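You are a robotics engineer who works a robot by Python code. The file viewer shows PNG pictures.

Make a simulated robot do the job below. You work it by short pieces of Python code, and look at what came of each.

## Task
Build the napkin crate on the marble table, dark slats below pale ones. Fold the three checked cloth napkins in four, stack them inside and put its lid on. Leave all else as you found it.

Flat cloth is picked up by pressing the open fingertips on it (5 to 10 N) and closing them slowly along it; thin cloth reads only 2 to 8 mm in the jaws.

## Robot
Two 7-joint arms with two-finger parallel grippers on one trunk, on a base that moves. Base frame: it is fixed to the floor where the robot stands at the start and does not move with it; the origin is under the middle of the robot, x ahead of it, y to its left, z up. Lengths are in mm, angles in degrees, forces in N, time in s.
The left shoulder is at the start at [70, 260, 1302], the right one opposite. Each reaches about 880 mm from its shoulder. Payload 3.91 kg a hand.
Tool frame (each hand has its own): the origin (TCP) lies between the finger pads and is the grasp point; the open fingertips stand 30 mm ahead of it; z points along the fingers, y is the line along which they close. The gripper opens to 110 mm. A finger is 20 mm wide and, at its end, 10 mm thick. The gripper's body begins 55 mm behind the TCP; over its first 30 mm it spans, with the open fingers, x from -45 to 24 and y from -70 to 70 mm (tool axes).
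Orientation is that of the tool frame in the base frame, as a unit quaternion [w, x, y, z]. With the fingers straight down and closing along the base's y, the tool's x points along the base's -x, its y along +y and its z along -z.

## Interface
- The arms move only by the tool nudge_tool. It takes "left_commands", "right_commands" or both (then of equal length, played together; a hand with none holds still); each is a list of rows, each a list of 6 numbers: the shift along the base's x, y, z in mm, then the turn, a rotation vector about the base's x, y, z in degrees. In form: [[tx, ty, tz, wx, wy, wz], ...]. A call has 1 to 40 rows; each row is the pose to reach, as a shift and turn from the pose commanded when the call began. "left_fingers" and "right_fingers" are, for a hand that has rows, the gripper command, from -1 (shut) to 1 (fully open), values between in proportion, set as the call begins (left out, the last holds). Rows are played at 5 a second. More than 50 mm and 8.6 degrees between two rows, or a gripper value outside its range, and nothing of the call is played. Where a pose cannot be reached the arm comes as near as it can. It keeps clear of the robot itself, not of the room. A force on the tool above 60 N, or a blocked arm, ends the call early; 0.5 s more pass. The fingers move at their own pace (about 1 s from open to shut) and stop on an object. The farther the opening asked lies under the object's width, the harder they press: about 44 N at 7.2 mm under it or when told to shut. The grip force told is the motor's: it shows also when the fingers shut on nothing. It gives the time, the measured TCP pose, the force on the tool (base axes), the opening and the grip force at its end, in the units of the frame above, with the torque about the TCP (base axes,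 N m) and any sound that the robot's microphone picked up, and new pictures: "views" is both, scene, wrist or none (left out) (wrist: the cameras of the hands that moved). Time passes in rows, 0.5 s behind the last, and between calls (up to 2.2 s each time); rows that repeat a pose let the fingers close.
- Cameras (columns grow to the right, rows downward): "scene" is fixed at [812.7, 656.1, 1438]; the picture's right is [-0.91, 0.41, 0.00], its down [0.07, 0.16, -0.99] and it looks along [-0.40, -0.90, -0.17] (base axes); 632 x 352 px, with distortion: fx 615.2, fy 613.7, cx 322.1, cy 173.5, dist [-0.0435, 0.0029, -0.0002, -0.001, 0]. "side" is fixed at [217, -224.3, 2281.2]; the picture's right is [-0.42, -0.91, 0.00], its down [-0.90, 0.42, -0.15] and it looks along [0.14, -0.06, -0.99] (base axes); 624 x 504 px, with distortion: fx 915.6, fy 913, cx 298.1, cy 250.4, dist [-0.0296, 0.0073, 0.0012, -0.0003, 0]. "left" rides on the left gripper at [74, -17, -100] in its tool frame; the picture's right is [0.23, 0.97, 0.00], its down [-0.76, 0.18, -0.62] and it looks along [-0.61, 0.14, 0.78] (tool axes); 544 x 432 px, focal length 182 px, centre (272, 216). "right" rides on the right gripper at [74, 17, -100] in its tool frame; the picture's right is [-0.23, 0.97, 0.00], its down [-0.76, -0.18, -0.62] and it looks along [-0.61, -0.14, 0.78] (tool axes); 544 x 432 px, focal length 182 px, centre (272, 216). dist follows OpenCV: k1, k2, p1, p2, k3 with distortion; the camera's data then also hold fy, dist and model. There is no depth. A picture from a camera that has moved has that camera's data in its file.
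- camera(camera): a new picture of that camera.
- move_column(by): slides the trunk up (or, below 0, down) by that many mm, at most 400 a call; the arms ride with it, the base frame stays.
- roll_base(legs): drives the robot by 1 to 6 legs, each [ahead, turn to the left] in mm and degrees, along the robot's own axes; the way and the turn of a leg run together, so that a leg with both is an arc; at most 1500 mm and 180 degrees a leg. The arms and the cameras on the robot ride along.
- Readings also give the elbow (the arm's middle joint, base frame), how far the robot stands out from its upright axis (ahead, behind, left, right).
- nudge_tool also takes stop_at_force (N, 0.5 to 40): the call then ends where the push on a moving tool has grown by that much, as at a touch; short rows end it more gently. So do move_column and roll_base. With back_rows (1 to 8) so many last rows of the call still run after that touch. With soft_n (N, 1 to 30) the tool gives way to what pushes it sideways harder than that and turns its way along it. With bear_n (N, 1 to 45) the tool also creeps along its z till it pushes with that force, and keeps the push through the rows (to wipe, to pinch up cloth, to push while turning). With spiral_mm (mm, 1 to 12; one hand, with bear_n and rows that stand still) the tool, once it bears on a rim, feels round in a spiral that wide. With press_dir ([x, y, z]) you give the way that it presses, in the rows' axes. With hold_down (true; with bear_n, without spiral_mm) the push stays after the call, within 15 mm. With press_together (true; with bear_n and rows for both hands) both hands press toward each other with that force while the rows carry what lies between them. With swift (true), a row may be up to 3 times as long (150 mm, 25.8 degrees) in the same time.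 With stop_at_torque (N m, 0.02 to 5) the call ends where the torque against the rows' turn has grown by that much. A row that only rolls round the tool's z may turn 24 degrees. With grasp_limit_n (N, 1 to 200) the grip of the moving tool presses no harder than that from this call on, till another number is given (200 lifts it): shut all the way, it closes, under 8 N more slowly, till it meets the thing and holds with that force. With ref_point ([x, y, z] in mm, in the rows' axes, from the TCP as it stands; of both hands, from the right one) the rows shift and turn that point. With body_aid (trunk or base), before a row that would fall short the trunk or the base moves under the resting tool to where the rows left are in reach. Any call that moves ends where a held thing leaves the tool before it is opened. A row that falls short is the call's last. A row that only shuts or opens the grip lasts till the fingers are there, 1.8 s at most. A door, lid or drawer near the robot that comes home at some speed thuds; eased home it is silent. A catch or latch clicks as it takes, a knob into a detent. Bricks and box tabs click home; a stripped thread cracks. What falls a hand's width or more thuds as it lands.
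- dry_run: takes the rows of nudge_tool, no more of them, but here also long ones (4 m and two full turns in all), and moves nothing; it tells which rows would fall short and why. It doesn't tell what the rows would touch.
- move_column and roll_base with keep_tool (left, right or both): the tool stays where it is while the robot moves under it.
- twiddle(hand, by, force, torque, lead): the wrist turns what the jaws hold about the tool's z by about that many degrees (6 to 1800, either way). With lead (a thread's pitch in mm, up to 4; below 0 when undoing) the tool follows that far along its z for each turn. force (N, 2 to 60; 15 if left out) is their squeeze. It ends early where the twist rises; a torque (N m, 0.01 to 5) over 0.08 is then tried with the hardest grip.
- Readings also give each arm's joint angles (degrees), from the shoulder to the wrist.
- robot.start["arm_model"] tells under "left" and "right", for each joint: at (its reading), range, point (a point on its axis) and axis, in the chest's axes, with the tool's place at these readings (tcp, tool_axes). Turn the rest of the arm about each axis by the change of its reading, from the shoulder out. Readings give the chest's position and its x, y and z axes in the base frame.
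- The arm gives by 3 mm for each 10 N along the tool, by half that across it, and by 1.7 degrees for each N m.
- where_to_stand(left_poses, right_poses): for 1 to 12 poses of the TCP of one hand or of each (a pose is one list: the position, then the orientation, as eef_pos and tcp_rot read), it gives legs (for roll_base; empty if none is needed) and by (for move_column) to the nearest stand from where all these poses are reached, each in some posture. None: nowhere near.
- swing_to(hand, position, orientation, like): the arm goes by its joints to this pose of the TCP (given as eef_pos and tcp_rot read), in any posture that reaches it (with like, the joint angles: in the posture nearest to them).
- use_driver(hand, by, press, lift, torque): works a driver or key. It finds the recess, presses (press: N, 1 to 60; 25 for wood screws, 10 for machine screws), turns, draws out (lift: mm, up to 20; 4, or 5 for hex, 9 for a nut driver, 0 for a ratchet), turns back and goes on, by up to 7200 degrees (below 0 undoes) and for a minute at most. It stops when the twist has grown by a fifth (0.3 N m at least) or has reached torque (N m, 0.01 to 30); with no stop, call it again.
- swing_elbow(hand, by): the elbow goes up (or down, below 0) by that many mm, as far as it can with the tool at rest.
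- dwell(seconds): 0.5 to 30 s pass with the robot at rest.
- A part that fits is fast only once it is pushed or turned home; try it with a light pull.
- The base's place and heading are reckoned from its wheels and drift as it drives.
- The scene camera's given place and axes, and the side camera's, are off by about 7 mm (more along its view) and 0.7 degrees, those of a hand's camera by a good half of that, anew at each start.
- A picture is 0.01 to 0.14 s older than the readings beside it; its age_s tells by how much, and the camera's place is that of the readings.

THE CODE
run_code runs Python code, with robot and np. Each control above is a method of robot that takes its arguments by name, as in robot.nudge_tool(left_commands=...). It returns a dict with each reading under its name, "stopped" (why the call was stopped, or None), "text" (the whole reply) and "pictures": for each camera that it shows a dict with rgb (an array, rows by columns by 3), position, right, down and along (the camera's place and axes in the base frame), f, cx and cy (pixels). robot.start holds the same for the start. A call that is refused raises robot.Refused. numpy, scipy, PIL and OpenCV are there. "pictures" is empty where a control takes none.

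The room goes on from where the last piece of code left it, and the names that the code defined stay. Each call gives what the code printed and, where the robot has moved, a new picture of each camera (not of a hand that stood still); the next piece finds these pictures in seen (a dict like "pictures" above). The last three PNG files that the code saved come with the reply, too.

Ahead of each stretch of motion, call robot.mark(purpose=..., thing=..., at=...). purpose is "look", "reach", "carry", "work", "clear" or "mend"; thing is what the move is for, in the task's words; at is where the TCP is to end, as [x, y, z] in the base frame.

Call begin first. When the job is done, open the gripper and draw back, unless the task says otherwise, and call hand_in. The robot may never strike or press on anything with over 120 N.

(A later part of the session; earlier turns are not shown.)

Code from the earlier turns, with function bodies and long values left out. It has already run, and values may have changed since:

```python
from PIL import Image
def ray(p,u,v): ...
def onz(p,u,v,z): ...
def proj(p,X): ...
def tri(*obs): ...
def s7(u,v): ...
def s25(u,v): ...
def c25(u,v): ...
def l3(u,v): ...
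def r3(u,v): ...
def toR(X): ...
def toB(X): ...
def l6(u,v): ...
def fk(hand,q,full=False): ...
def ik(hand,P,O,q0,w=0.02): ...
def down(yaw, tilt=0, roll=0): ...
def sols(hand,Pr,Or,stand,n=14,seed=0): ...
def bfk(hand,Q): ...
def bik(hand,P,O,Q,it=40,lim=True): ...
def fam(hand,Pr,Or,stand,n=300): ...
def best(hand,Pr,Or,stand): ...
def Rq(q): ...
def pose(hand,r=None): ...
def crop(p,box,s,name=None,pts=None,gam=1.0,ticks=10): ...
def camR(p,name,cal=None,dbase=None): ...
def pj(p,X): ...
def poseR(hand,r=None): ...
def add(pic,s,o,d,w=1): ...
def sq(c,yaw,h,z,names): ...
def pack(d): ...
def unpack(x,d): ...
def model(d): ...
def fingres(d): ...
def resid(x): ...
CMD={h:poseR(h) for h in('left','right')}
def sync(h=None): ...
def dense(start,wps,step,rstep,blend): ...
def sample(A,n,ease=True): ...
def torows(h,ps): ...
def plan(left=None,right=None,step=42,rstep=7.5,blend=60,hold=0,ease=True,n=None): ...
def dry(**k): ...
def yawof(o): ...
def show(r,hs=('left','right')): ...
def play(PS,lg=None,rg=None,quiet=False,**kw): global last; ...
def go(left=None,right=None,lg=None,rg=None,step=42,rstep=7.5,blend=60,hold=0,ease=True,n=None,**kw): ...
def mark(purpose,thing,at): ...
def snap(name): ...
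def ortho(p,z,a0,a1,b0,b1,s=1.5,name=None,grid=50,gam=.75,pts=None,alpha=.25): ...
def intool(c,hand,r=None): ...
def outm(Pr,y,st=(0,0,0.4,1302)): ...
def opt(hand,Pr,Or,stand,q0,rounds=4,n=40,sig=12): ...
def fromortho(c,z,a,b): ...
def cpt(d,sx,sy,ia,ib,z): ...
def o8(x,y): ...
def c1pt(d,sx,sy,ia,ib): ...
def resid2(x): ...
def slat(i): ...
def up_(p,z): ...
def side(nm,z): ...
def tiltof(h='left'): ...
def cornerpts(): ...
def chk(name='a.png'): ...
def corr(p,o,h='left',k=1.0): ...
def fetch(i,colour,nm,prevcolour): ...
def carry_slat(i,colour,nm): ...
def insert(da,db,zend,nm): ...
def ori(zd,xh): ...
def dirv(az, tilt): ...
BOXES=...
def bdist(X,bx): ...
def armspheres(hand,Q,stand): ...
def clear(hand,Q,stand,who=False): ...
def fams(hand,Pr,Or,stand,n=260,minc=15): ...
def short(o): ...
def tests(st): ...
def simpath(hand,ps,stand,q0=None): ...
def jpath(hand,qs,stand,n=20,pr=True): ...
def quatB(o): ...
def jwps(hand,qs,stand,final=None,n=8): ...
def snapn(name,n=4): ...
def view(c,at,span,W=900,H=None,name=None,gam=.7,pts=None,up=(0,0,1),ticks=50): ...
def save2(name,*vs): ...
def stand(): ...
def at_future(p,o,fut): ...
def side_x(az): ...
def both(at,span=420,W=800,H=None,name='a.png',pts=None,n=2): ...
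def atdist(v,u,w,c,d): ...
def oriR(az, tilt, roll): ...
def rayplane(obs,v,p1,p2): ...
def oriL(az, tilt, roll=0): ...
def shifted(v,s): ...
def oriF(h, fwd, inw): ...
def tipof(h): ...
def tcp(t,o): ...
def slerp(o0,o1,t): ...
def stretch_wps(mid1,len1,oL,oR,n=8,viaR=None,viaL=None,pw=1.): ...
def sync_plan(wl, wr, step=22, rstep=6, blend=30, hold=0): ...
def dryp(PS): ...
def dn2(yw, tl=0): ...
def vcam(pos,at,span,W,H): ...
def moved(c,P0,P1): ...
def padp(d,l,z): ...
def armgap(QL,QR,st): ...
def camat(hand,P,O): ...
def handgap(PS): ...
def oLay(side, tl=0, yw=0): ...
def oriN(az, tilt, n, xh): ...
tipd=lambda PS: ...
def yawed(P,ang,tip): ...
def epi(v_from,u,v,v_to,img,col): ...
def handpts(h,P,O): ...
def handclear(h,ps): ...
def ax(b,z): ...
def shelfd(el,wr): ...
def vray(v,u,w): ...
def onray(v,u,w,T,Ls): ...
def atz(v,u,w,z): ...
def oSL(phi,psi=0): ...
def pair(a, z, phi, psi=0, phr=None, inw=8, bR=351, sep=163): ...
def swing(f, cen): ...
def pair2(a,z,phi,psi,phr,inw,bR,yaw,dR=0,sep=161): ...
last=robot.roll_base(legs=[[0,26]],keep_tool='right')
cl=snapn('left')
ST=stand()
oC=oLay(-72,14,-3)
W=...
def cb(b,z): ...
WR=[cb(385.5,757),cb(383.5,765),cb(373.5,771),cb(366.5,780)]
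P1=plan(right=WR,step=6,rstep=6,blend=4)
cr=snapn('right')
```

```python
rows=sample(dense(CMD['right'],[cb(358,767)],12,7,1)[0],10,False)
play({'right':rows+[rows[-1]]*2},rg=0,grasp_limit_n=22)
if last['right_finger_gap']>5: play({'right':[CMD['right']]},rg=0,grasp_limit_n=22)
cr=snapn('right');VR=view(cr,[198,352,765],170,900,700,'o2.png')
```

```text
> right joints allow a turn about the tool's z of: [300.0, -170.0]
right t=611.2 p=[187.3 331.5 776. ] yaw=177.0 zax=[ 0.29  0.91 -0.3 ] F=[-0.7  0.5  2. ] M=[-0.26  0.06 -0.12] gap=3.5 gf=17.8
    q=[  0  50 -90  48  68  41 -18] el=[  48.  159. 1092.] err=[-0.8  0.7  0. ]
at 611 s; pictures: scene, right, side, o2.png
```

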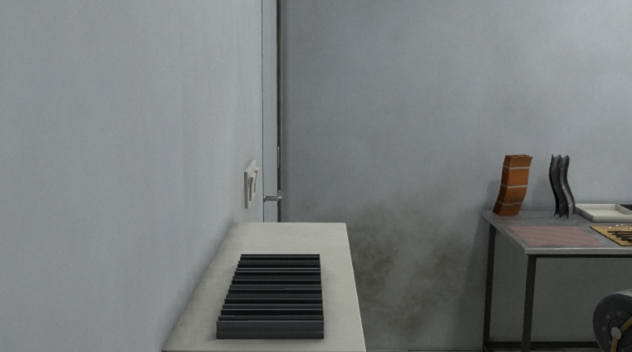

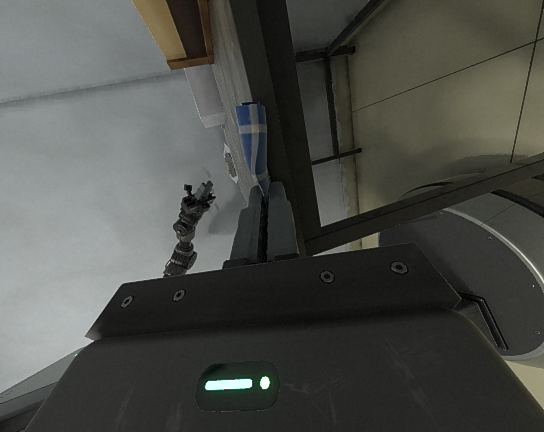

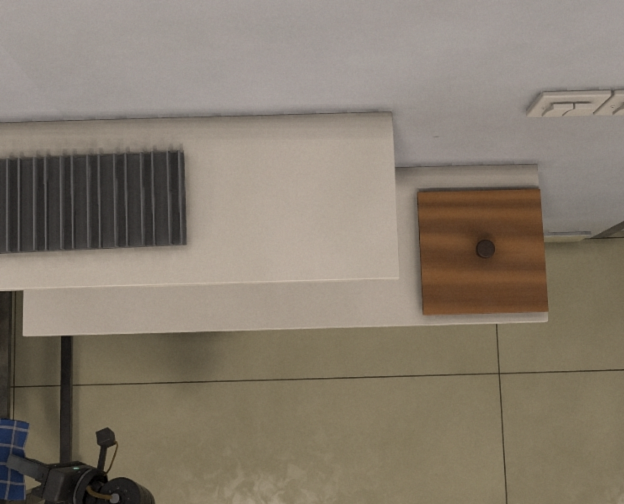

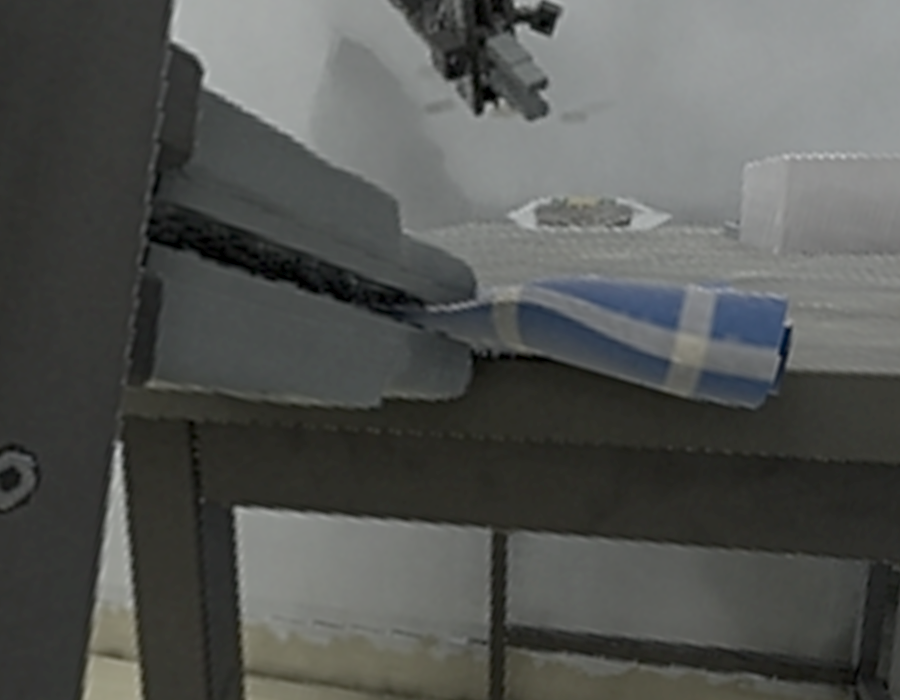

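```python
W=[tcp([199,368,835],oLay(-56,14,-2)),tcp([240,405,925],oLay(-28,14,-1)),tcp([370,452,972],oLay(-2,14,0)),tcp([466,462,958],oLay(10,14,0))]
P1=plan(right=W,step=28,rstep=6,blend=50)
S=simpath('right',P1['right'],ST);print(clear('right',S[3:,:7],ST,who=True))
assert dryp(P1)
mark('carry','folded blue napkin into the crate',tcp([468,540,820],oLay(18,16,0))[0])
play(P1,rg=0,grasp_limit_n=22)
cr=snapn('right');cl=snapn('left')
Image.fromarray(((cr['rgb']/255.)**.7*255).astype(np.uint8)).resize((1088,864)).save('o1.png')
view(cl,[466,470,880],300,900,800,'o2.png')
ortho(cr,832.5,340,620,350,630,3,'o3.png',grid=20)
```

```text
{}
18 rows: every row is in reach
  > right joints allow a turn about the tool's z of: [200.0, -160.0]
right t=615.3 p=[458.2 467.9 986.4] yaw=179.9 zax=[ 0.25 -0.17 -0.95] F=[-0.6 -0.7  0. ] M=[ 0.14 -0.06  0.04] gap=3.1 gf=23.6
    q=[  85   44 -106   79  -72  -17  -27] el=[ 288.  322. 1325.] err=[-0.6  0.8 -0.3]
at 616 s; pictures: scene, right, side, o1.png, o2.png, o3.png
```

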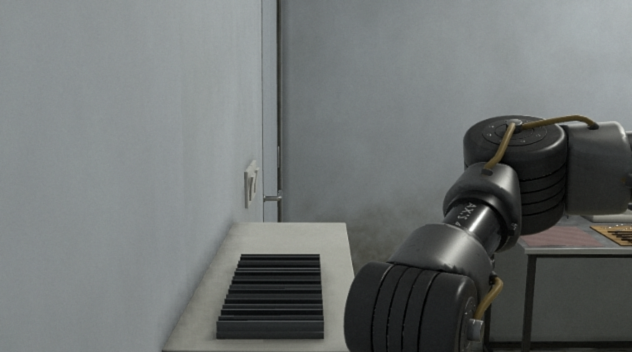

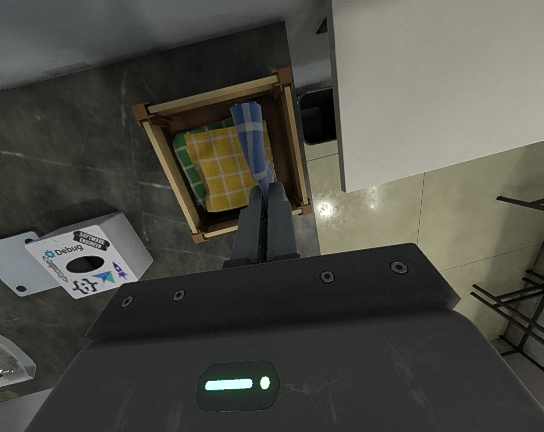

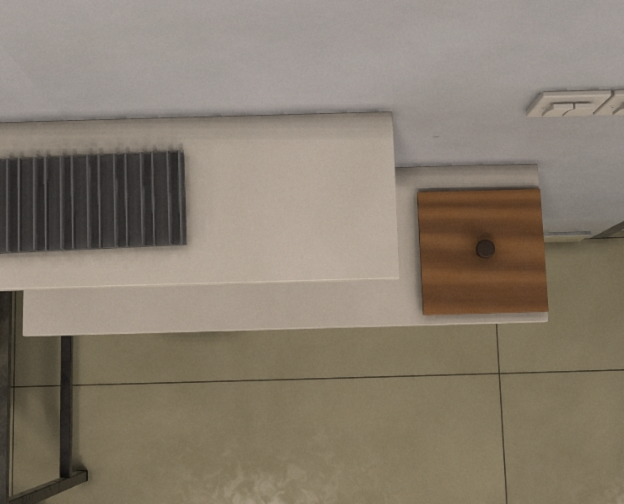

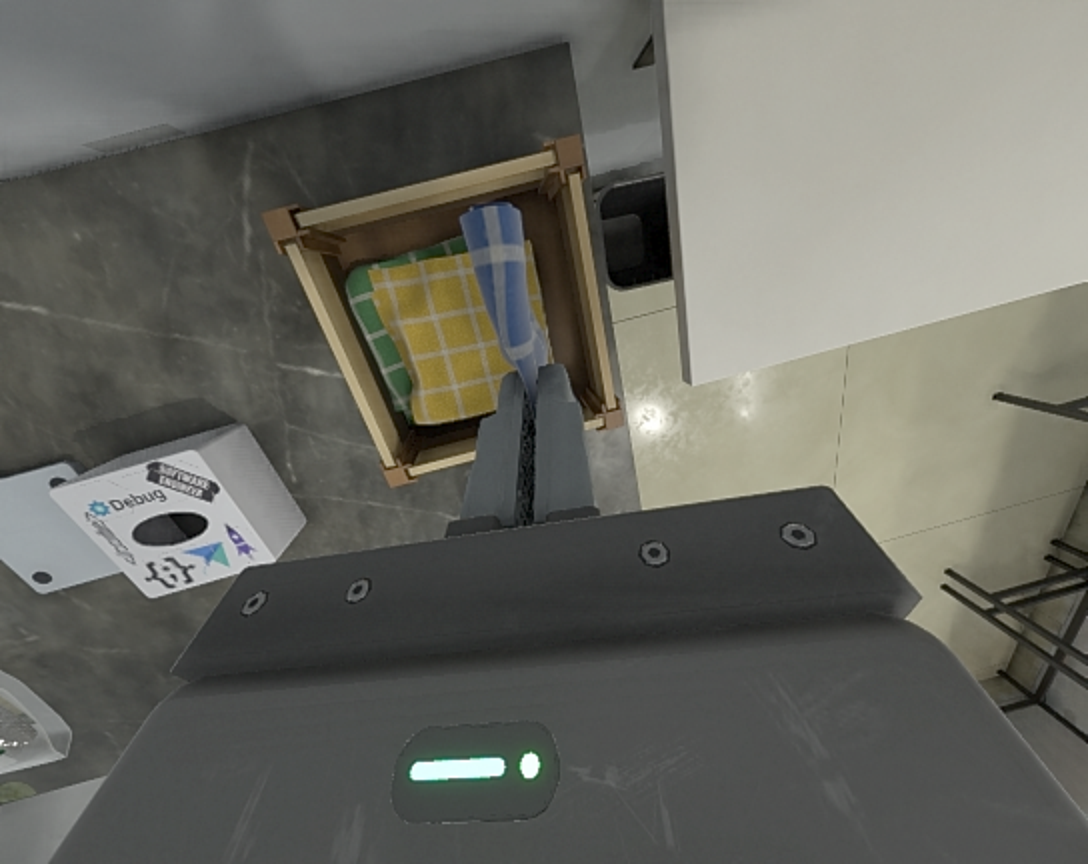

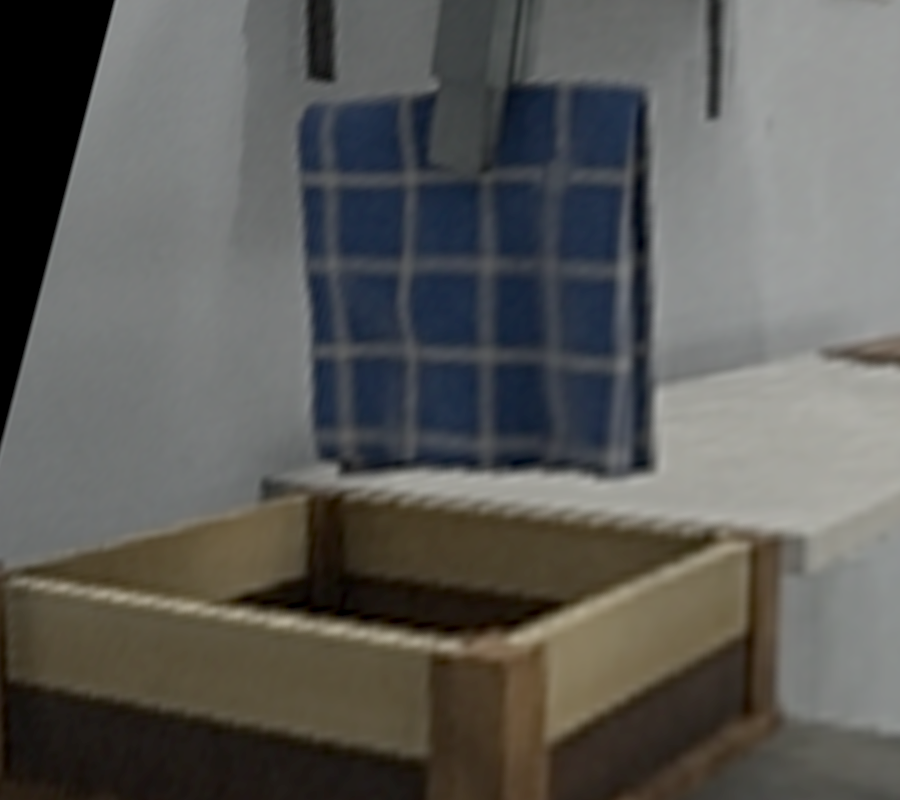

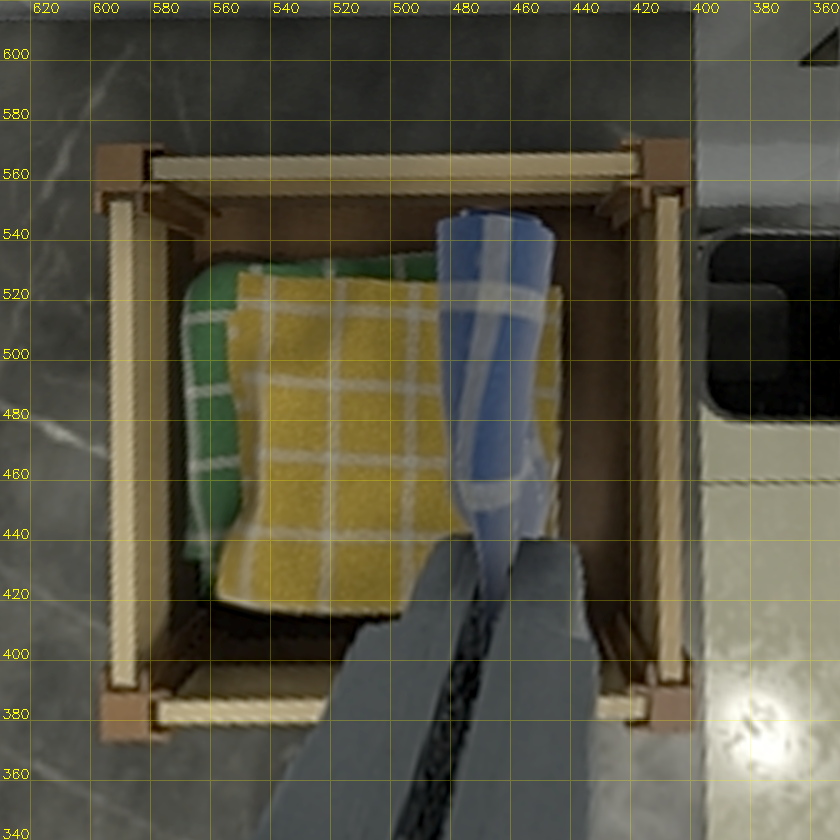

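```python
W=[tcp([467,451,930],oLay(12,14,0)),tcp([467,450,903],oLay(14,14,0)),tcp([467,476,885],oLay(17,14,0)),tcp([467,506,858],oLay(19,15,0)),tcp([467,528,832],oLay(20,16,0)),tcp([467,540,813],oLay(21,17,0))]
P1=plan(right=W,step=15,rstep=6,blend=10)
S=simpath('right',P1['right'],ST);print(S[-1].round(),clear('right',S[:,:7],ST,who=True),handclear('right',P1['right']))
assert dryp(P1)
play(P1)
cr=snapn('right');cl=snapn('left')
Image.fromarray(((cr['rgb']/255.)**.7*255).astype(np.uint8)).resize((1088,864)).save('o1.png')
ortho(cr,805,370,580,390,600,4,'o3.png',grid=20)
```

```text
[  68.   14. -115.   34.  -63.  -15.  -35.    0.] {'crate': 30} {'crate': 44}
15 rows: every row is in reach
  > right joints allow a turn about the tool's z of: [360.0, -150.0]
right t=619.3 p=[457.4 550.9 839.7] yaw=179.8 zax=[ 0.29 -0.34 -0.89] F=[-0.6 -0.5  0.5] M=[ 0.13 -0.05  0.05] gap=3.1 gf=23.9
    q=[  68   15 -114   36  -63  -16  -35] el=[ 250.  497. 1210.] err=[-0.8  0.6 -0.1]
at 619 s; pictures: scene, right, side, o1.png, o3.png
```

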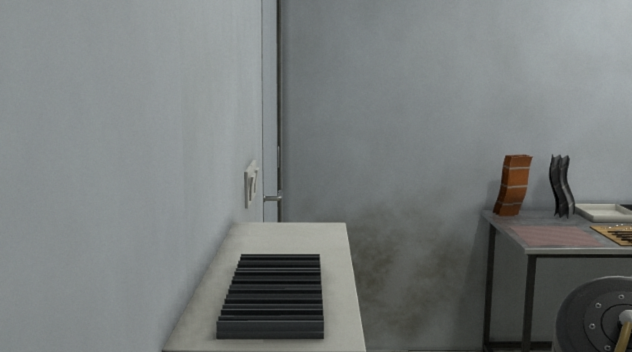

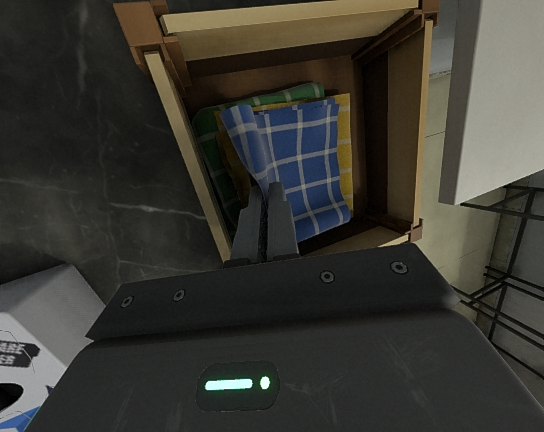

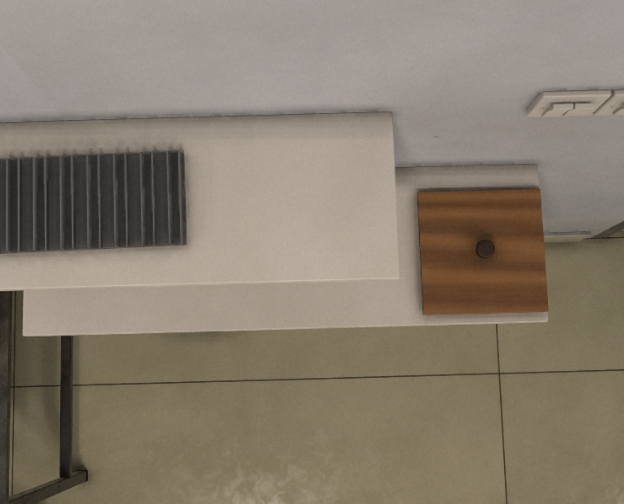

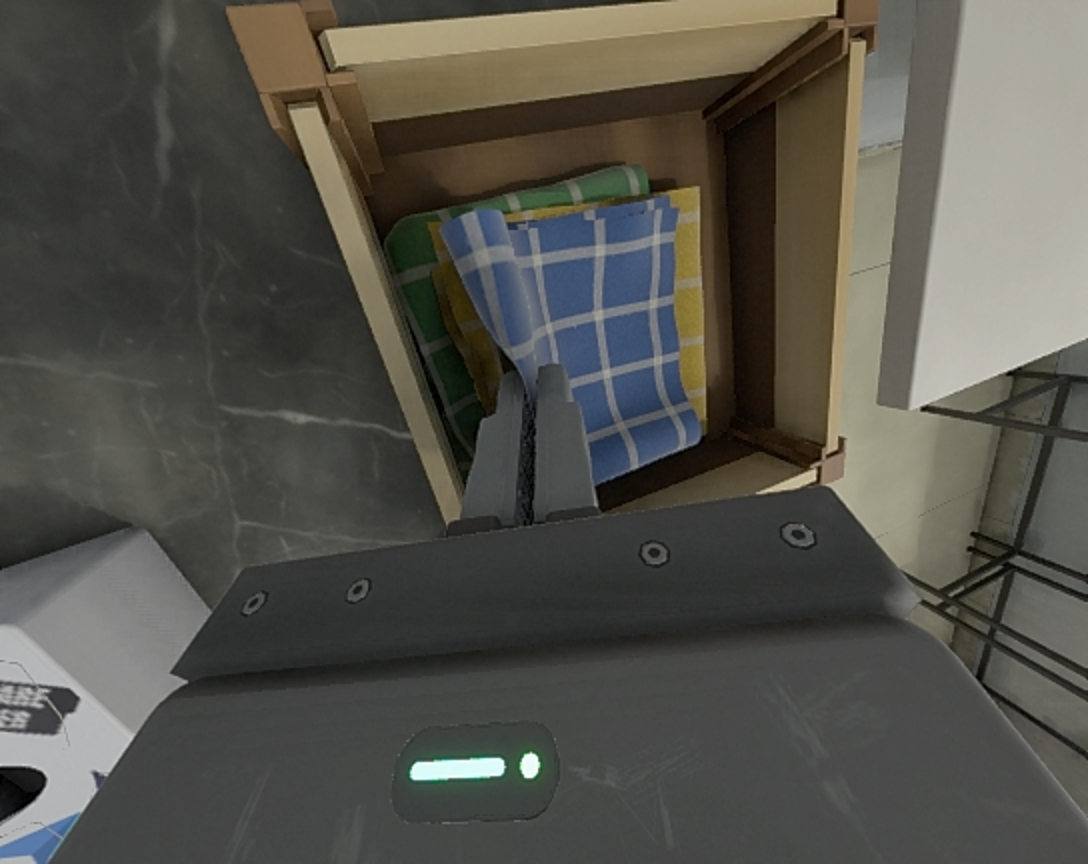

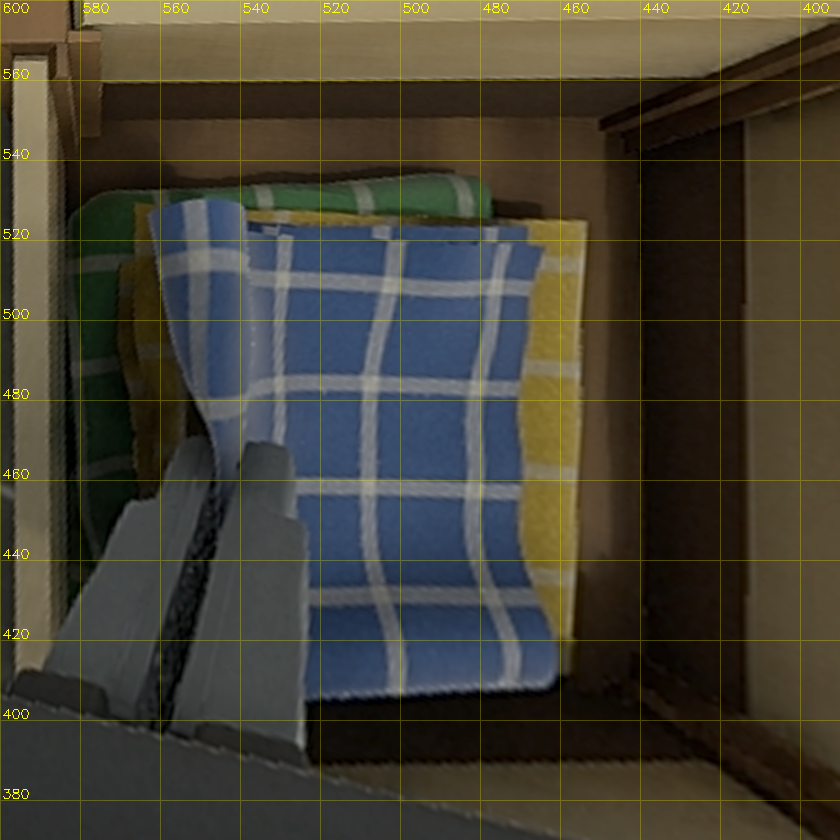

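```python
print(CMD)
print(tipof('right'),tipof('left'))
print(ST)
```

```text
{'left': (array([148.81, 868.57, 886.1 ]), array([[ 0.84,  0.01,  0.54],
       [ 0.41, -0.65, -0.64],
       [ 0.34,  0.76, -0.55]])), 'right': (array([458.23, 550.28, 839.78]), array([[ 0.96,  0.  ,  0.29],
       [ 0.1 , -0.93, -0.34],
       [ 0.27,  0.36, -0.89]]))}
[467. 540. 813.] [164.94 849.42 869.58]
(np.float64(-271.5621663075996), np.float64(586.7581527599967), 29.11391480891882, np.float64(1360.2))
at 619 s; pictures: none, as the robot has not moved
```

```python
cr=snapn('right',3)
Image.fromarray(cr['rgb']).resize((1088,864),Image.BICUBIC).save('r.png')
ortho(cr,805,370,580,390,600,4,'o.png',grid=25)
W=[tcp((467,549,817),oLay(21,17,0)),tcp((465,556,838),oLay(17,18,0)),tcp((450,545,880),oLay(8,21,0)),tcp((420,510,915),oLay(0,22,0))]
PS=plan(right=W,step=14,rstep=5,blend=20)
S=simpath('right',PS['right'],ST)
print(len(S),S[:,7].max(),clear('right',S[:,:7],ST,who=True));print(S[[0,-1]].round(0))
print(BOXES)
```

```text
12 1.0899624853981157e-10 {'crate': 35}
[[  68.   14. -114.   34.  -63.  -16.  -36.    0.]
 [  77.   48. -105.   94.  -59.  -31.  -18.    0.]]
{'upper': ([428, -245, 1112], [652, 314, 1150]), 'lower': ([389, -514, 800], [652, 326, 824]), 'wall': ([650, -2000, 0], [800, 2000, 3000]), 'lwall': ([-2000, 1283, 0], [800, 1400, 3000]), 'table': ([35, 365, 730], [645, 1280, 762.4]), 'crate': ([371, 390, 762], [570, 589, 833]), 'box': ([322, 714, 762], [440, 834, 840])}
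at 619 s; pictures: r.png, o.png
```

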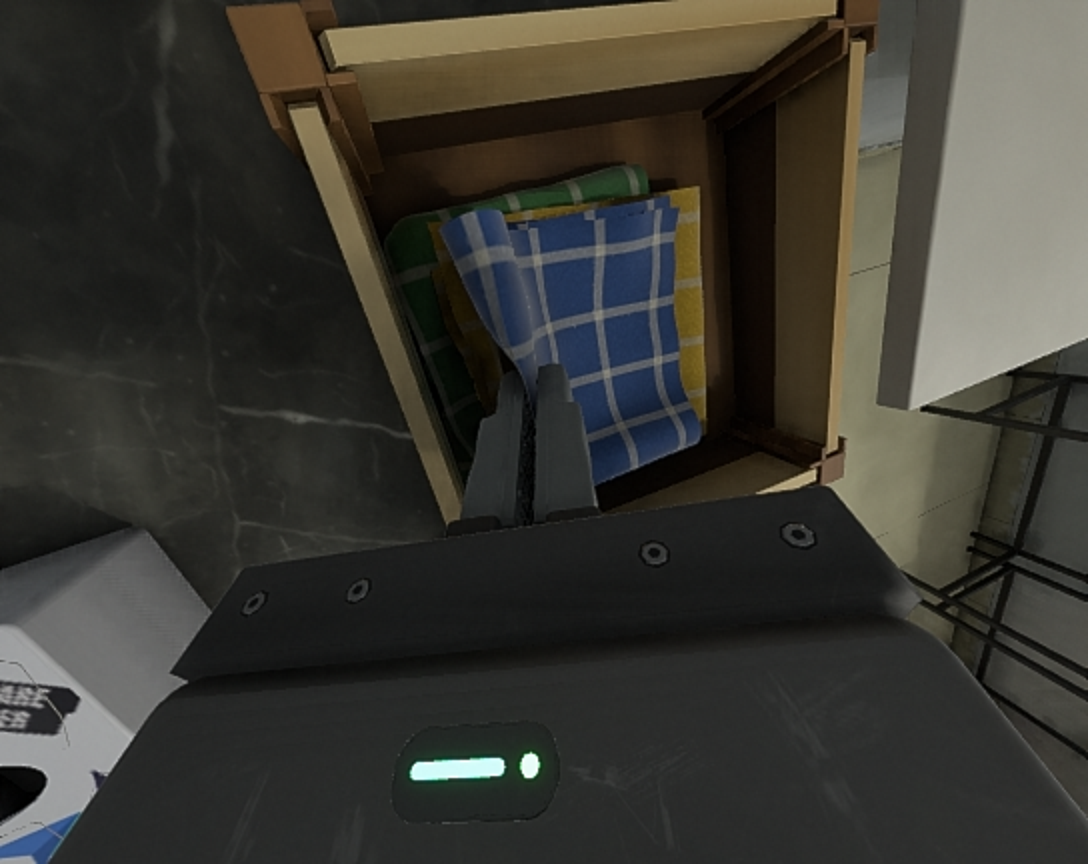

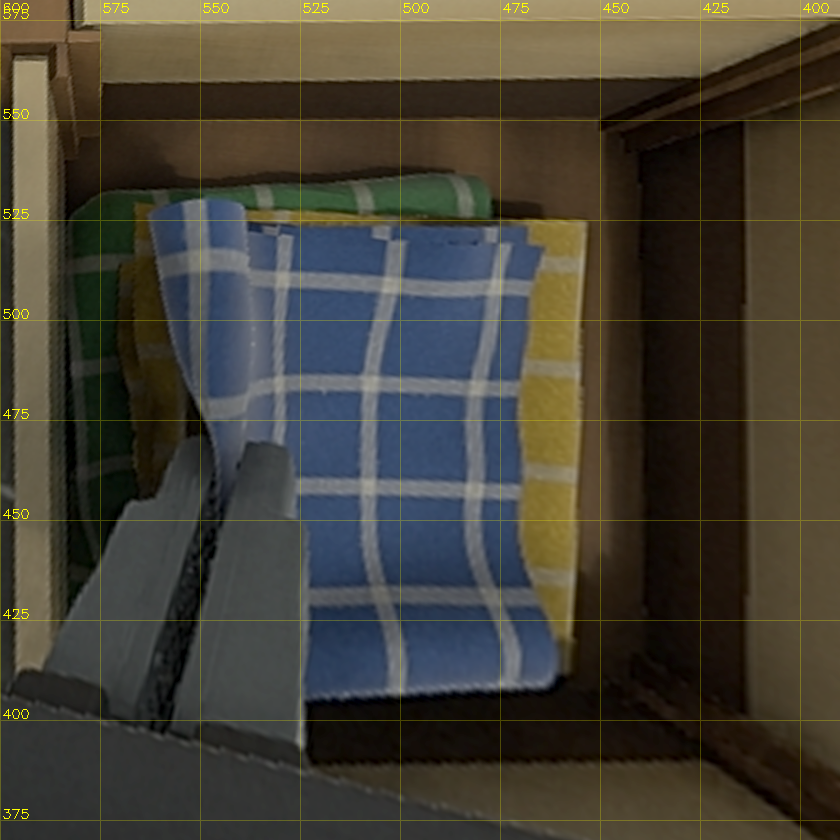

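```python
mark('clear','blue checked napkin',(425,505,940))
W=[tcp((467,548,816),oLay(18,17,0)),tcp((466,556,828),oLay(14,18,0)),tcp((460,556,850),oLay(9,19,0)),tcp((445,535,885),oLay(4,21,0)),tcp((432,505,915),oLay(0,22,0))]
PS=plan(right=W,step=13,rstep=5,blend=15)
PS['right']=[CMD['right']]*2+PS['right']
S=simpath('right',PS['right'],ST)
print(len(S),S[:,7].max(),clear('right',S[:,:7],ST,who=True))
r=play(PS,rg=15,grasp_limit_n=200)
cr=snapn('right',3)
Image.fromarray(cr['rgb']).resize((1088,864),Image.BICUBIC).save('r.png')
ortho(cr,800,360,590,380,610,4,'o.png',grid=25);
```

```text
14 1.1446907932963426e-10 {'crate': 30}
  > right joints allow a turn about the tool's z of: [200.0, -160.0]
right t=622.9 p=[420.1 505.4 942.7] yaw=180.0 zax=[ 0.38 -0.   -0.93] F=[-0.7 -0.6  0.1] M=[ 0.1  -0.07  0.03] gap=15.0 gf=0.1
    q=[  78   48 -106   92  -58  -30  -20] el=[ 277.  297. 1295.] err=[-0.6  0.4 -0.1]
at 623 s; pictures: scene, right, side, r.png, o.png
```

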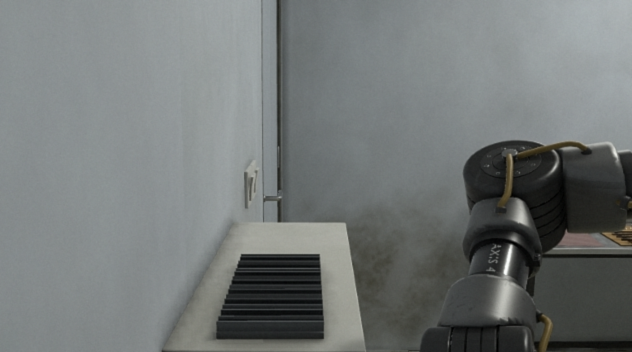

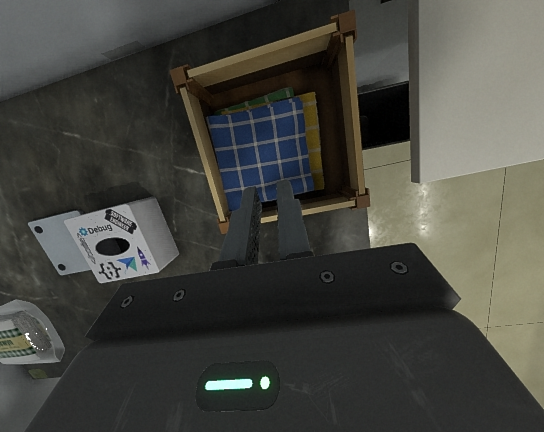

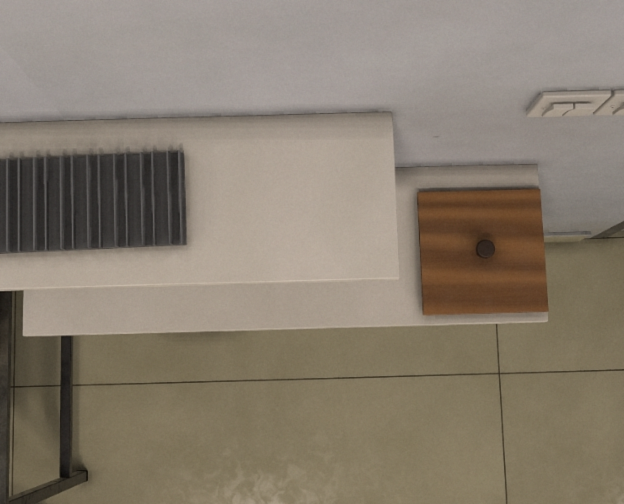

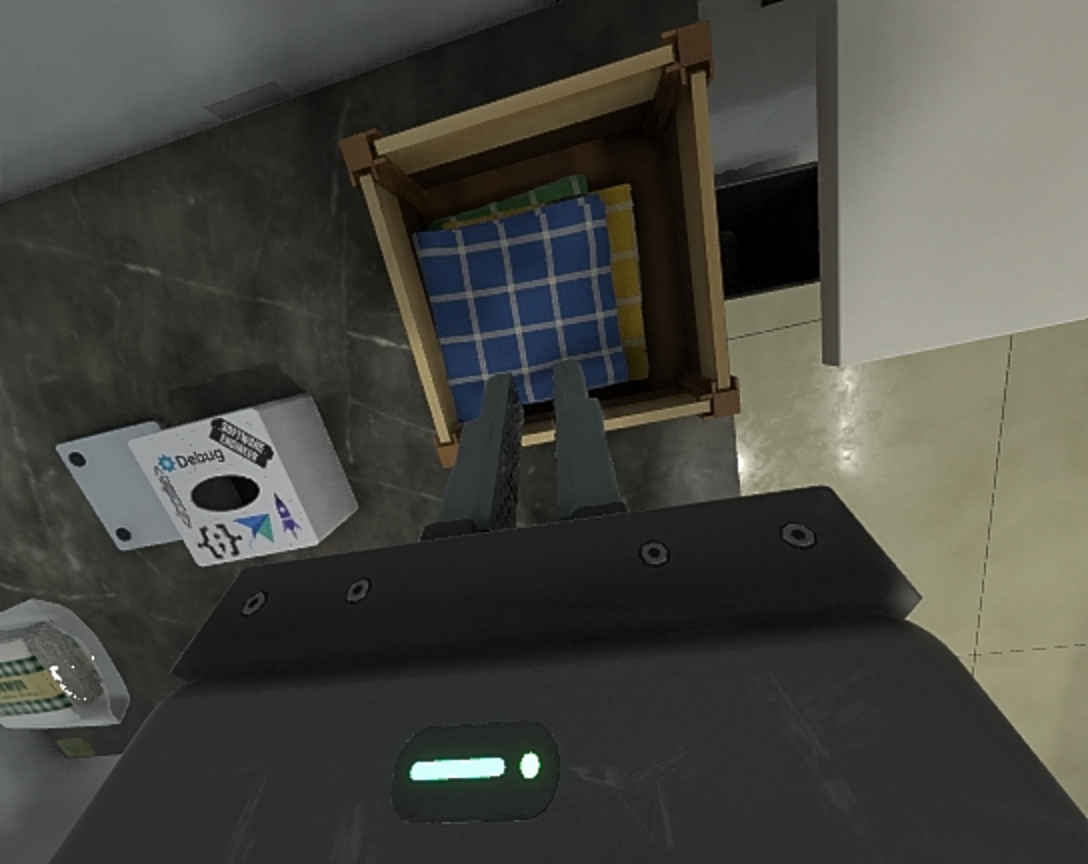

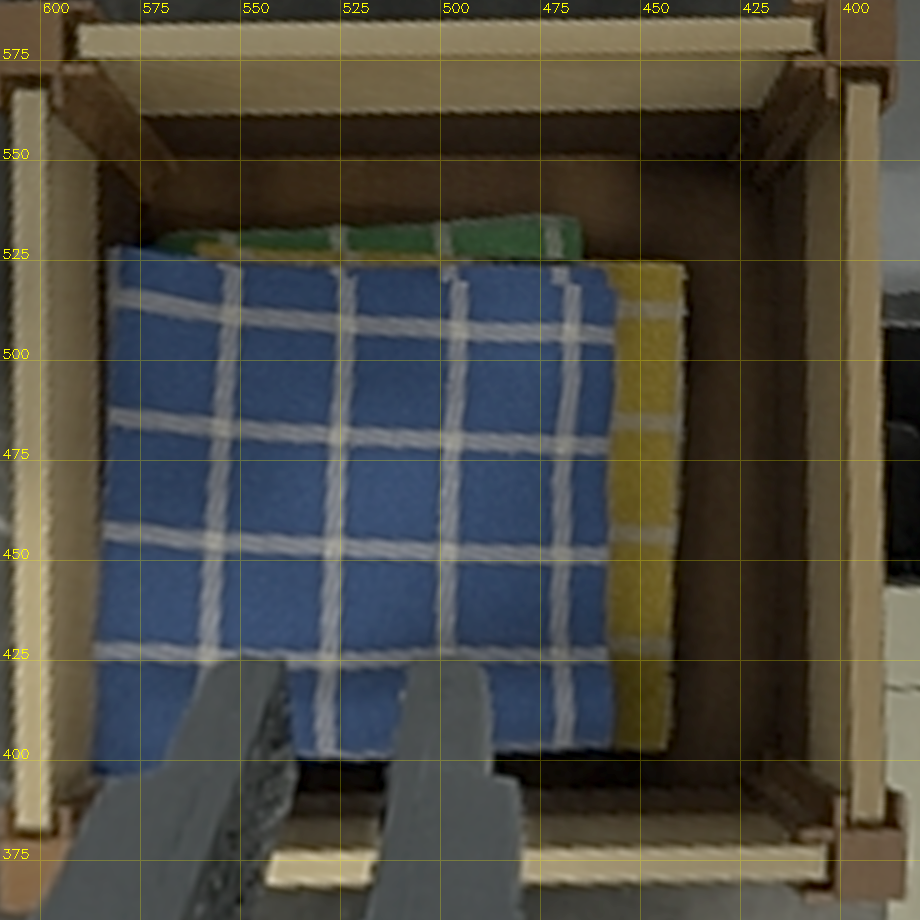

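```python
crate_cam=cr
ortho(cr,832.5,355,595,375,615,4,'o.png',grid=10,alpha=.15);
cs=snapn('side',4)
ortho(cs,834,380,640,-540,-280,3.5,'s.png',grid=20,alpha=.15);
cl=snapn('left',3)
view(cl,(473,494,810),330,900,700,'l.png');
print(cr['position'],cl['position'])
```

```text
[ 450.54  487.17 1062.51] [159.83 971.42 948.42]
at 623 s; pictures: o.png, s.png, l.png
```

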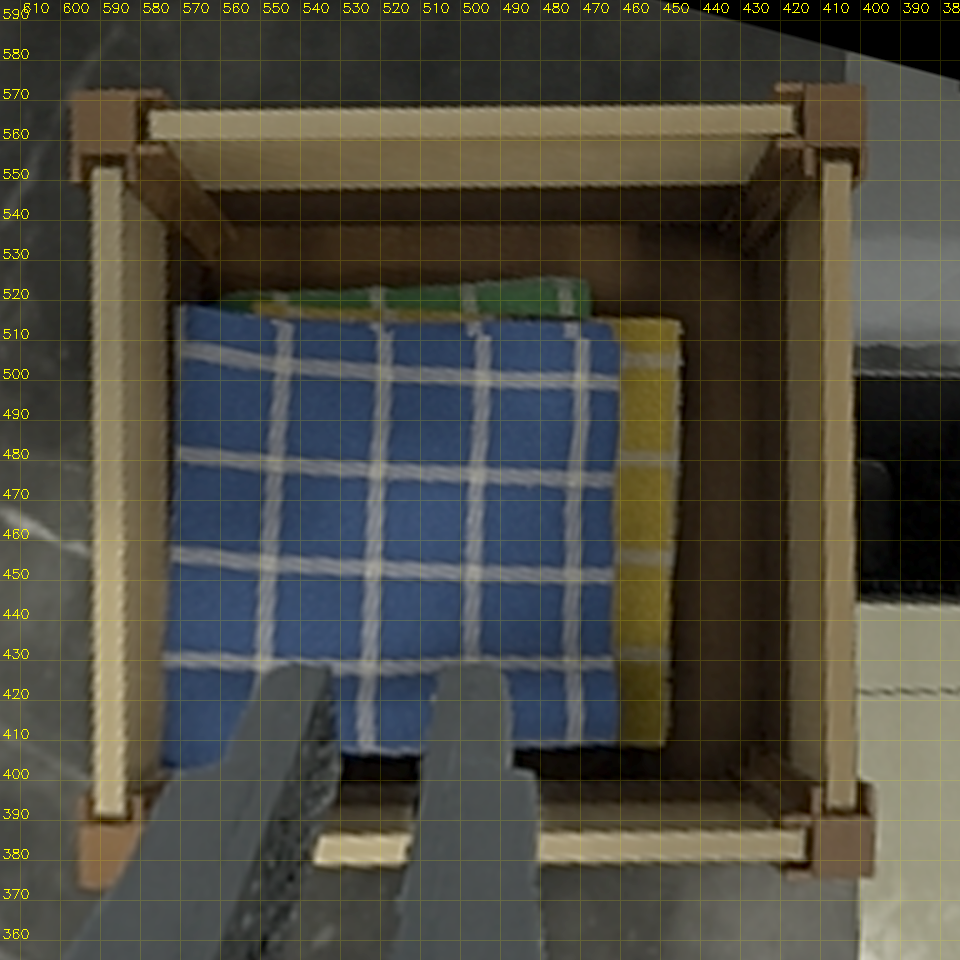

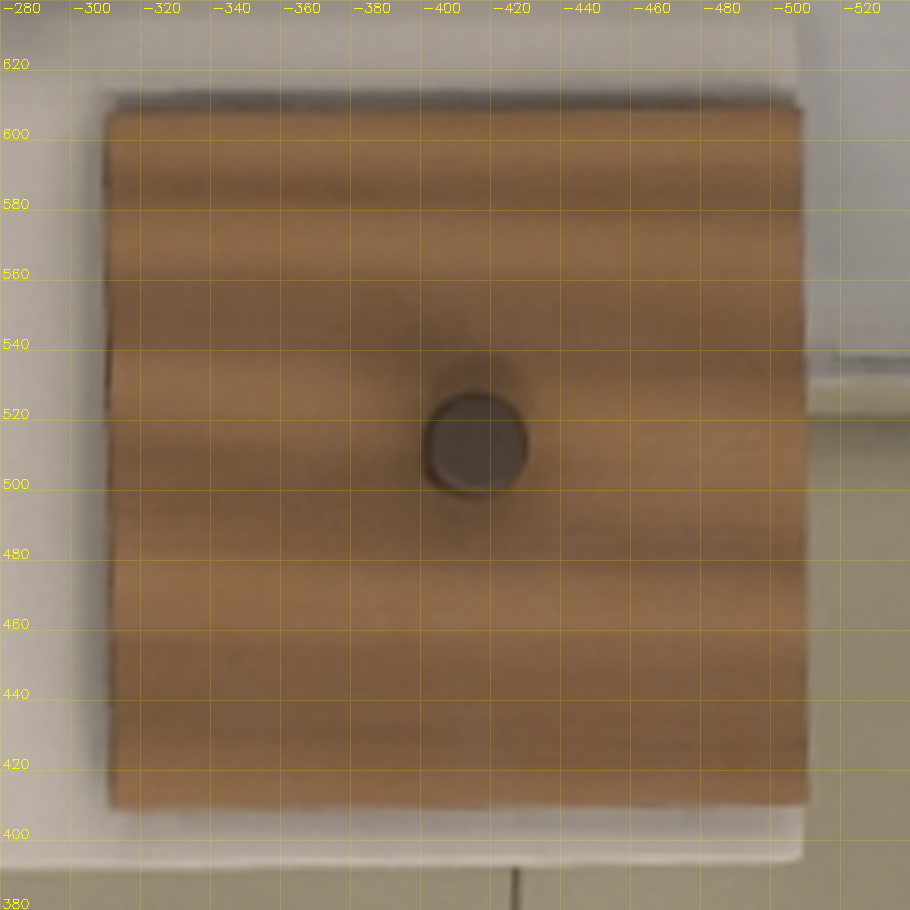

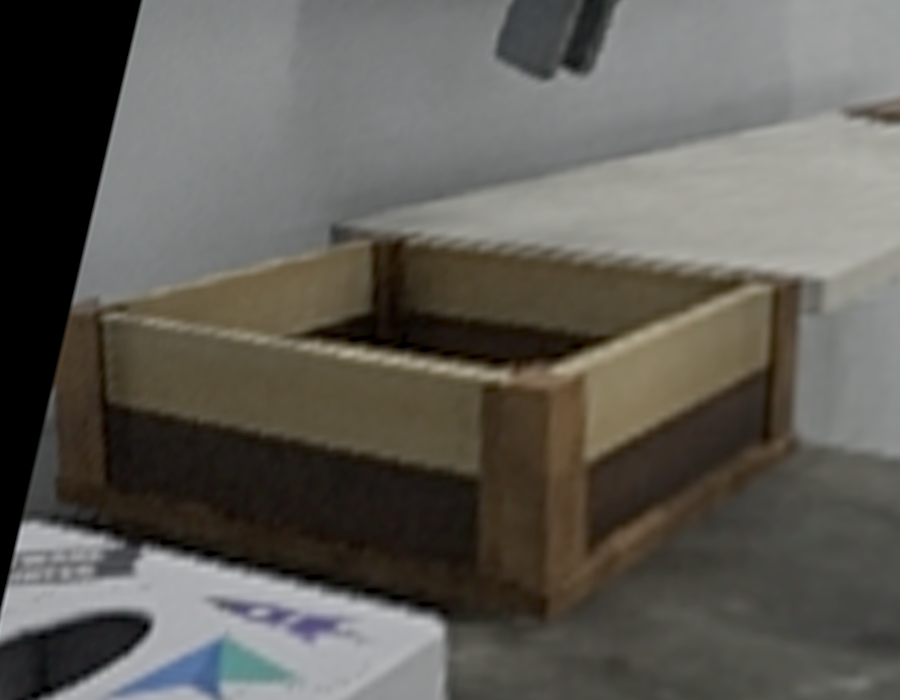

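```python
import time
t0=time.time()
KN=np.array([509,-411,868.]);CR=np.array([474,497,876.])
def scan(hand,P,st,yaws=(0,90,180,270),minc=45):
    out=[]
    for y in yaws:
        o=fams(hand,P,down(y),st,n=80,minc=minc)
        if o: out.append(f"y{y}:"+','.join(f"{k}{v[0]}/c{v[3]}/q7 {v[1][6]}" for k,v in o.items() if v[0]>5))
    return ' | '.join(out)
for hand,P,sts in(('right',KN,[(-200,-200,90),(-200,-300,90),(-200,-100,60),(-150,-100,45),(-100,-100,29),(-100,-50,0),(-150,-150,29)]),
                  ('right',CR,[(-230,500,90),(-230,550,75),(-230,587,60),(-230,587,45),(-200,400,100)]),
                  ('left',KN,[(-200,-200,-90),(-200,-300,-90),(-150,-150,-90),(-150,-250,-75),(-100,-250,-60)]),
                  ('left',CR,[(-230,500,-90),(-220,400,-75),(-200,350,-60),(-150,250,-45),(-100,150,-20),(0,0,0)])):
    for s in sts: print(hand,P[:2],s,scan(hand,P,s+(1359,)))
print(time.time()-t0)
```

```text
right [ 509. -411.] (-200, -200, 90) y0:OUT17/c62/q7 -32 | y90:OUT30/c52/q7 92,IN8/c45/q7 98 | y270:OUT37/c48/q7 -84
right [ 509. -411.] (-200, -300, 90) y0:OUT12/c83/q7 -24,IN7/c80/q7 117 | y90:OUT34/c65/q7 95,IN40/c61/q7 97 | y180:IN8/c45/q7 3 | y270:OUT38/c68/q7 -86,IN18/c55/q7 -80
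right [ 509. -411.] (-200, -100, 60) y0:OUT18/c82/q7 150,DN20/c82/q7 151,IN24/c82/q7 147 | y90:OUT15/c74/q7 -112,DN20/c74/q7 62,IN55/c74/q7 59 | y180: | y270:OUT17/c74/q7 -119,DN29/c74/q7 -119,IN50/c74/q7 -121
right [ 509. -411.] (-150, -100, 45) y0:OUT10/c83/q7 -31,DN41/c82/q7 130,IN41/c82/q7 131 | y90:OUT10/c74/q7 -109,DN41/c74/q7 40,IN45/c74/q7 42 | y180: | y270:OUT10/c74/q7 72,DN31/c74/q7 -140,IN35/c74/q7 -136
right [ 509. -411.] (-100, -100, 29) y0:OUT7/c82/q7 11,DN12/c69/q7 121,IN35/c78/q7 135 | y90:OUT14/c46/q7 104,DN14/c70/q7 33,IN35/c74/q7 45 | y180: | y270:OUT8/c58/q7 -80,DN12/c69/q7 -149,IN33/c74/q7 -136
right [ 509. -411.] (-100, -50, 0) y0:OUT16/c75/q7 -147,DN26/c82/q7 41,IN25/c82/q7 117 | y90:OUT18/c71/q7 127,DN26/c74/q7 -50,IN22/c74/q7 23 | y270:OUT18/c72/q7 -54,DN26/c74/q7 129,IN20/c74/q7 -151
right [ 509. -411.] (-150, -150, 29) y0:OUT10/c64/q7 -158,DN11/c82/q7 13,IN33/c82/q7 137 | y90:OUT17/c52/q7 118,DN12/c71/q7 31,IN29/c74/q7 44 | y180: | y270:OUT13/c59/q7 -65,DN11/c74/q7 71,IN29/c74/q7 -136
right [474. 497.] (-230, 500, 90) y0:OUT8/c87/q7 -13,IN13/c66/q7 134 | y90:OUT32/c87/q7 94,IN49/c87/q7 91 | y180:OUT32/c79/q7 4,IN39/c79/q7 0 | y270:OUT14/c87/q7 -88,DN6/c52/q7 -144,IN47/c87/q7 -89
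right [474. 497.] (-230, 550, 75) y0:OUT7/c87/q7 -6,IN13/c87/q7 158 | y90:OUT16/c87/q7 122,DN38/c87/q7 78,IN51/c87/q7 74 | y180:OUT15/c79/q7 31,DN36/c79/q7 -11,IN51/c79/q7 -16 | y270:OUT16/c87/q7 -100,DN30/c87/q7 -100,IN51/c87/q7 -106
right [474. 497.] (-230, 587, 60) y0:OUT8/c87/q7 3,DN25/c70/q7 146,IN22/c80/q7 150 | y90:OUT19/c87/q7 126,DN36/c78/q7 59,IN41/c87/q7 62 | y180:OUT18/c79/q7 32,DN34/c75/q7 -32,IN41/c79/q7 -28 | y270:OUT21/c87/q7 -56,DN34/c74/q7 -122,IN41/c87/q7 -118
right [474. 497.] (-230, 587, 45) y0:OUT17/c87/q7 -140,DN10/c87/q7 18,IN24/c61/q7 147 | y90:OUT21/c87/q7 137,DN10/c87/q7 -85,IN32/c74/q7 62 | y180:OUT23/c79/q7 45,DN8/c79/q7 -143,IN31/c75/q7 -28 | y270:OUT19/c87/q7 -42,DN10/c87/q7 102,IN28/c77/q7 -117
right [474. 497.] (-200, 400, 100) y0:OUT7/c87/q7 -3 | y90:OUT27/c87/q7 103,IN39/c87/q7 101 | y180:OUT35/c79/q7 12,DN8/c79/q7 13,IN49/c79/q7 10 | y270:OUT18/c87/q7 -76,IN43/c87/q7 -80
left [ 509. -411.] (-200, -200, -90) y0:IN11/c83/q7 21 | y90:OUT40/c74/q7 -94,DN50/c74/q7 -95,IN19/c74/q7 -29 | y180:OUT51/c45/q7 -4,DN49/c45/q7 -5,IN19/c45/q7 62 | y270:OUT51/c74/q7 86,DN49/c74/q7 85,IN18/c74/q7 150
left [ 509. -411.] (-200, -300, -90) y0:IN10/c66/q7 -128 | y90:OUT52/c74/q7 -92,DN24/c74/q7 -86,IN15/c69/q7 -41 | y180:OUT52/c45/q7 -2,DN32/c45/q7 3,IN11/c45/q7 45 | y270:OUT52/c74/q7 89,DN29/c74/q7 94,IN12/c71/q7 136
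left [ 509. -411.] (-150, -150, -90) y0:DN9/c83/q7 15,IN9/c82/q7 29 | y90:OUT42/c63/q7 -88,DN39/c53/q7 -92,IN19/c74/q7 -25 | y180:OUT42/c45/q7 0,DN39/c45/q7 -1,IN20/c45/q7 65 | y270:OUT44/c63/q7 92,DN38/c51/q7 88,IN19/c74/q7 153
left [ 509. -411.] (-150, -250, -75) y0:DN8/c83/q7 20,IN7/c82/q7 35 | y90:OUT36/c47/q7 -94,DN8/c74/q7 112,IN21/c73/q7 -34 | y180:OUT35/c45/q7 -3,IN18/c45/q7 54 | y270:OUT37/c49/q7 86,DN7/c74/q7 -61,IN22/c72/q7 147
left [ 509. -411.] (-100, -250, -60) y0:DN7/c56/q7 43,IN17/c77/q7 -118 | y90:OUT13/c54/q7 -80,DN7/c66/q7 123,IN19/c74/q7 -28 | y180:DN7/c45/q7 -152,IN17/c45/q7 65 | y270:OUT20/c51/q7 98,DN7/c66/q7 -56,IN17/c74/q7 152
left [474. 497.] (-230, 500, -90) y0:OUT12/c87/q7 136,IN8/c87/q7 -12 | y90:OUT44/c87/q7 -89,DN6/c87/q7 -143,IN15/c87/q7 -87 | y180:OUT41/c80/q7 0,IN32/c80/q7 4 | y270:OUT51/c87/q7 91,IN33/c87/q7 94
left [474. 497.] (-220, 400, -75) y0:OUT11/c87/q7 161,DN9/c87/q7 125,IN7/c87/q7 -11 | y90:OUT50/c87/q7 -105,DN28/c87/q7 -100,IN22/c87/q7 -101 | y180:OUT50/c80/q7 -15,DN28/c80/q7 -10,IN24/c80/q7 -11 | y270:OUT50/c87/q7 75,DN28/c87/q7 80,IN12/c87/q7 83
left [474. 497.] (-200, 350, -60) y0:OUT21/c87/q7 151,DN20/c87/q7 152,IN6/c87/q7 -4 | y90:OUT50/c87/q7 -118,DN50/c87/q7 -118,IN6/c87/q7 84 | y180:OUT50/c80/q7 -28,DN50/c80/q7 -28,IN13/c51/q7 19 | y270:OUT50/c87/q7 61,DN50/c87/q7 62,IN14/c47/q7 110
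left [474. 497.] (-150, 250, -45) y0:OUT31/c87/q7 140,DN31/c87/q7 140 | y90:OUT42/c87/q7 -128,DN36/c87/q7 -131 | y180:OUT42/c80/q7 -38,DN36/c80/q7 -41,IN14/c52/q7 11 | y270:OUT42/c87/q7 53,DN37/c87/q7 50,IN10/c65/q7 98
left [474. 497.] (-100, 150, -20) y0:OUT31/c87/q7 134,DN12/c87/q7 121 | y90:OUT29/c87/q7 -139,DN7/c87/q7 69,IN21/c48/q7 -75 | y180:OUT27/c80/q7 -50,DN7/c80/q7 164,IN15/c63/q7 12 | y270:OUT30/c87/q7 42,DN10/c87/q7 31,IN21/c47/q7 106
left [474. 497.] (0, 0, 0) y0:OUT28/c87/q7 117,DN9/c87/q7 -27 | y90:OUT20/c87/q7 -151,DN9/c87/q7 60,IN12/c67/q7 -90 | y180:OUT27/c80/q7 -67,DN9/c80/q7 146,IN15/c62/q7 2 | y270:OUT26/c87/q7 22,DN9/c87/q7 -117,IN22/c48/q7 95
2.608577251434326
at 623 s; pictures: none, as the robot has not moved
```

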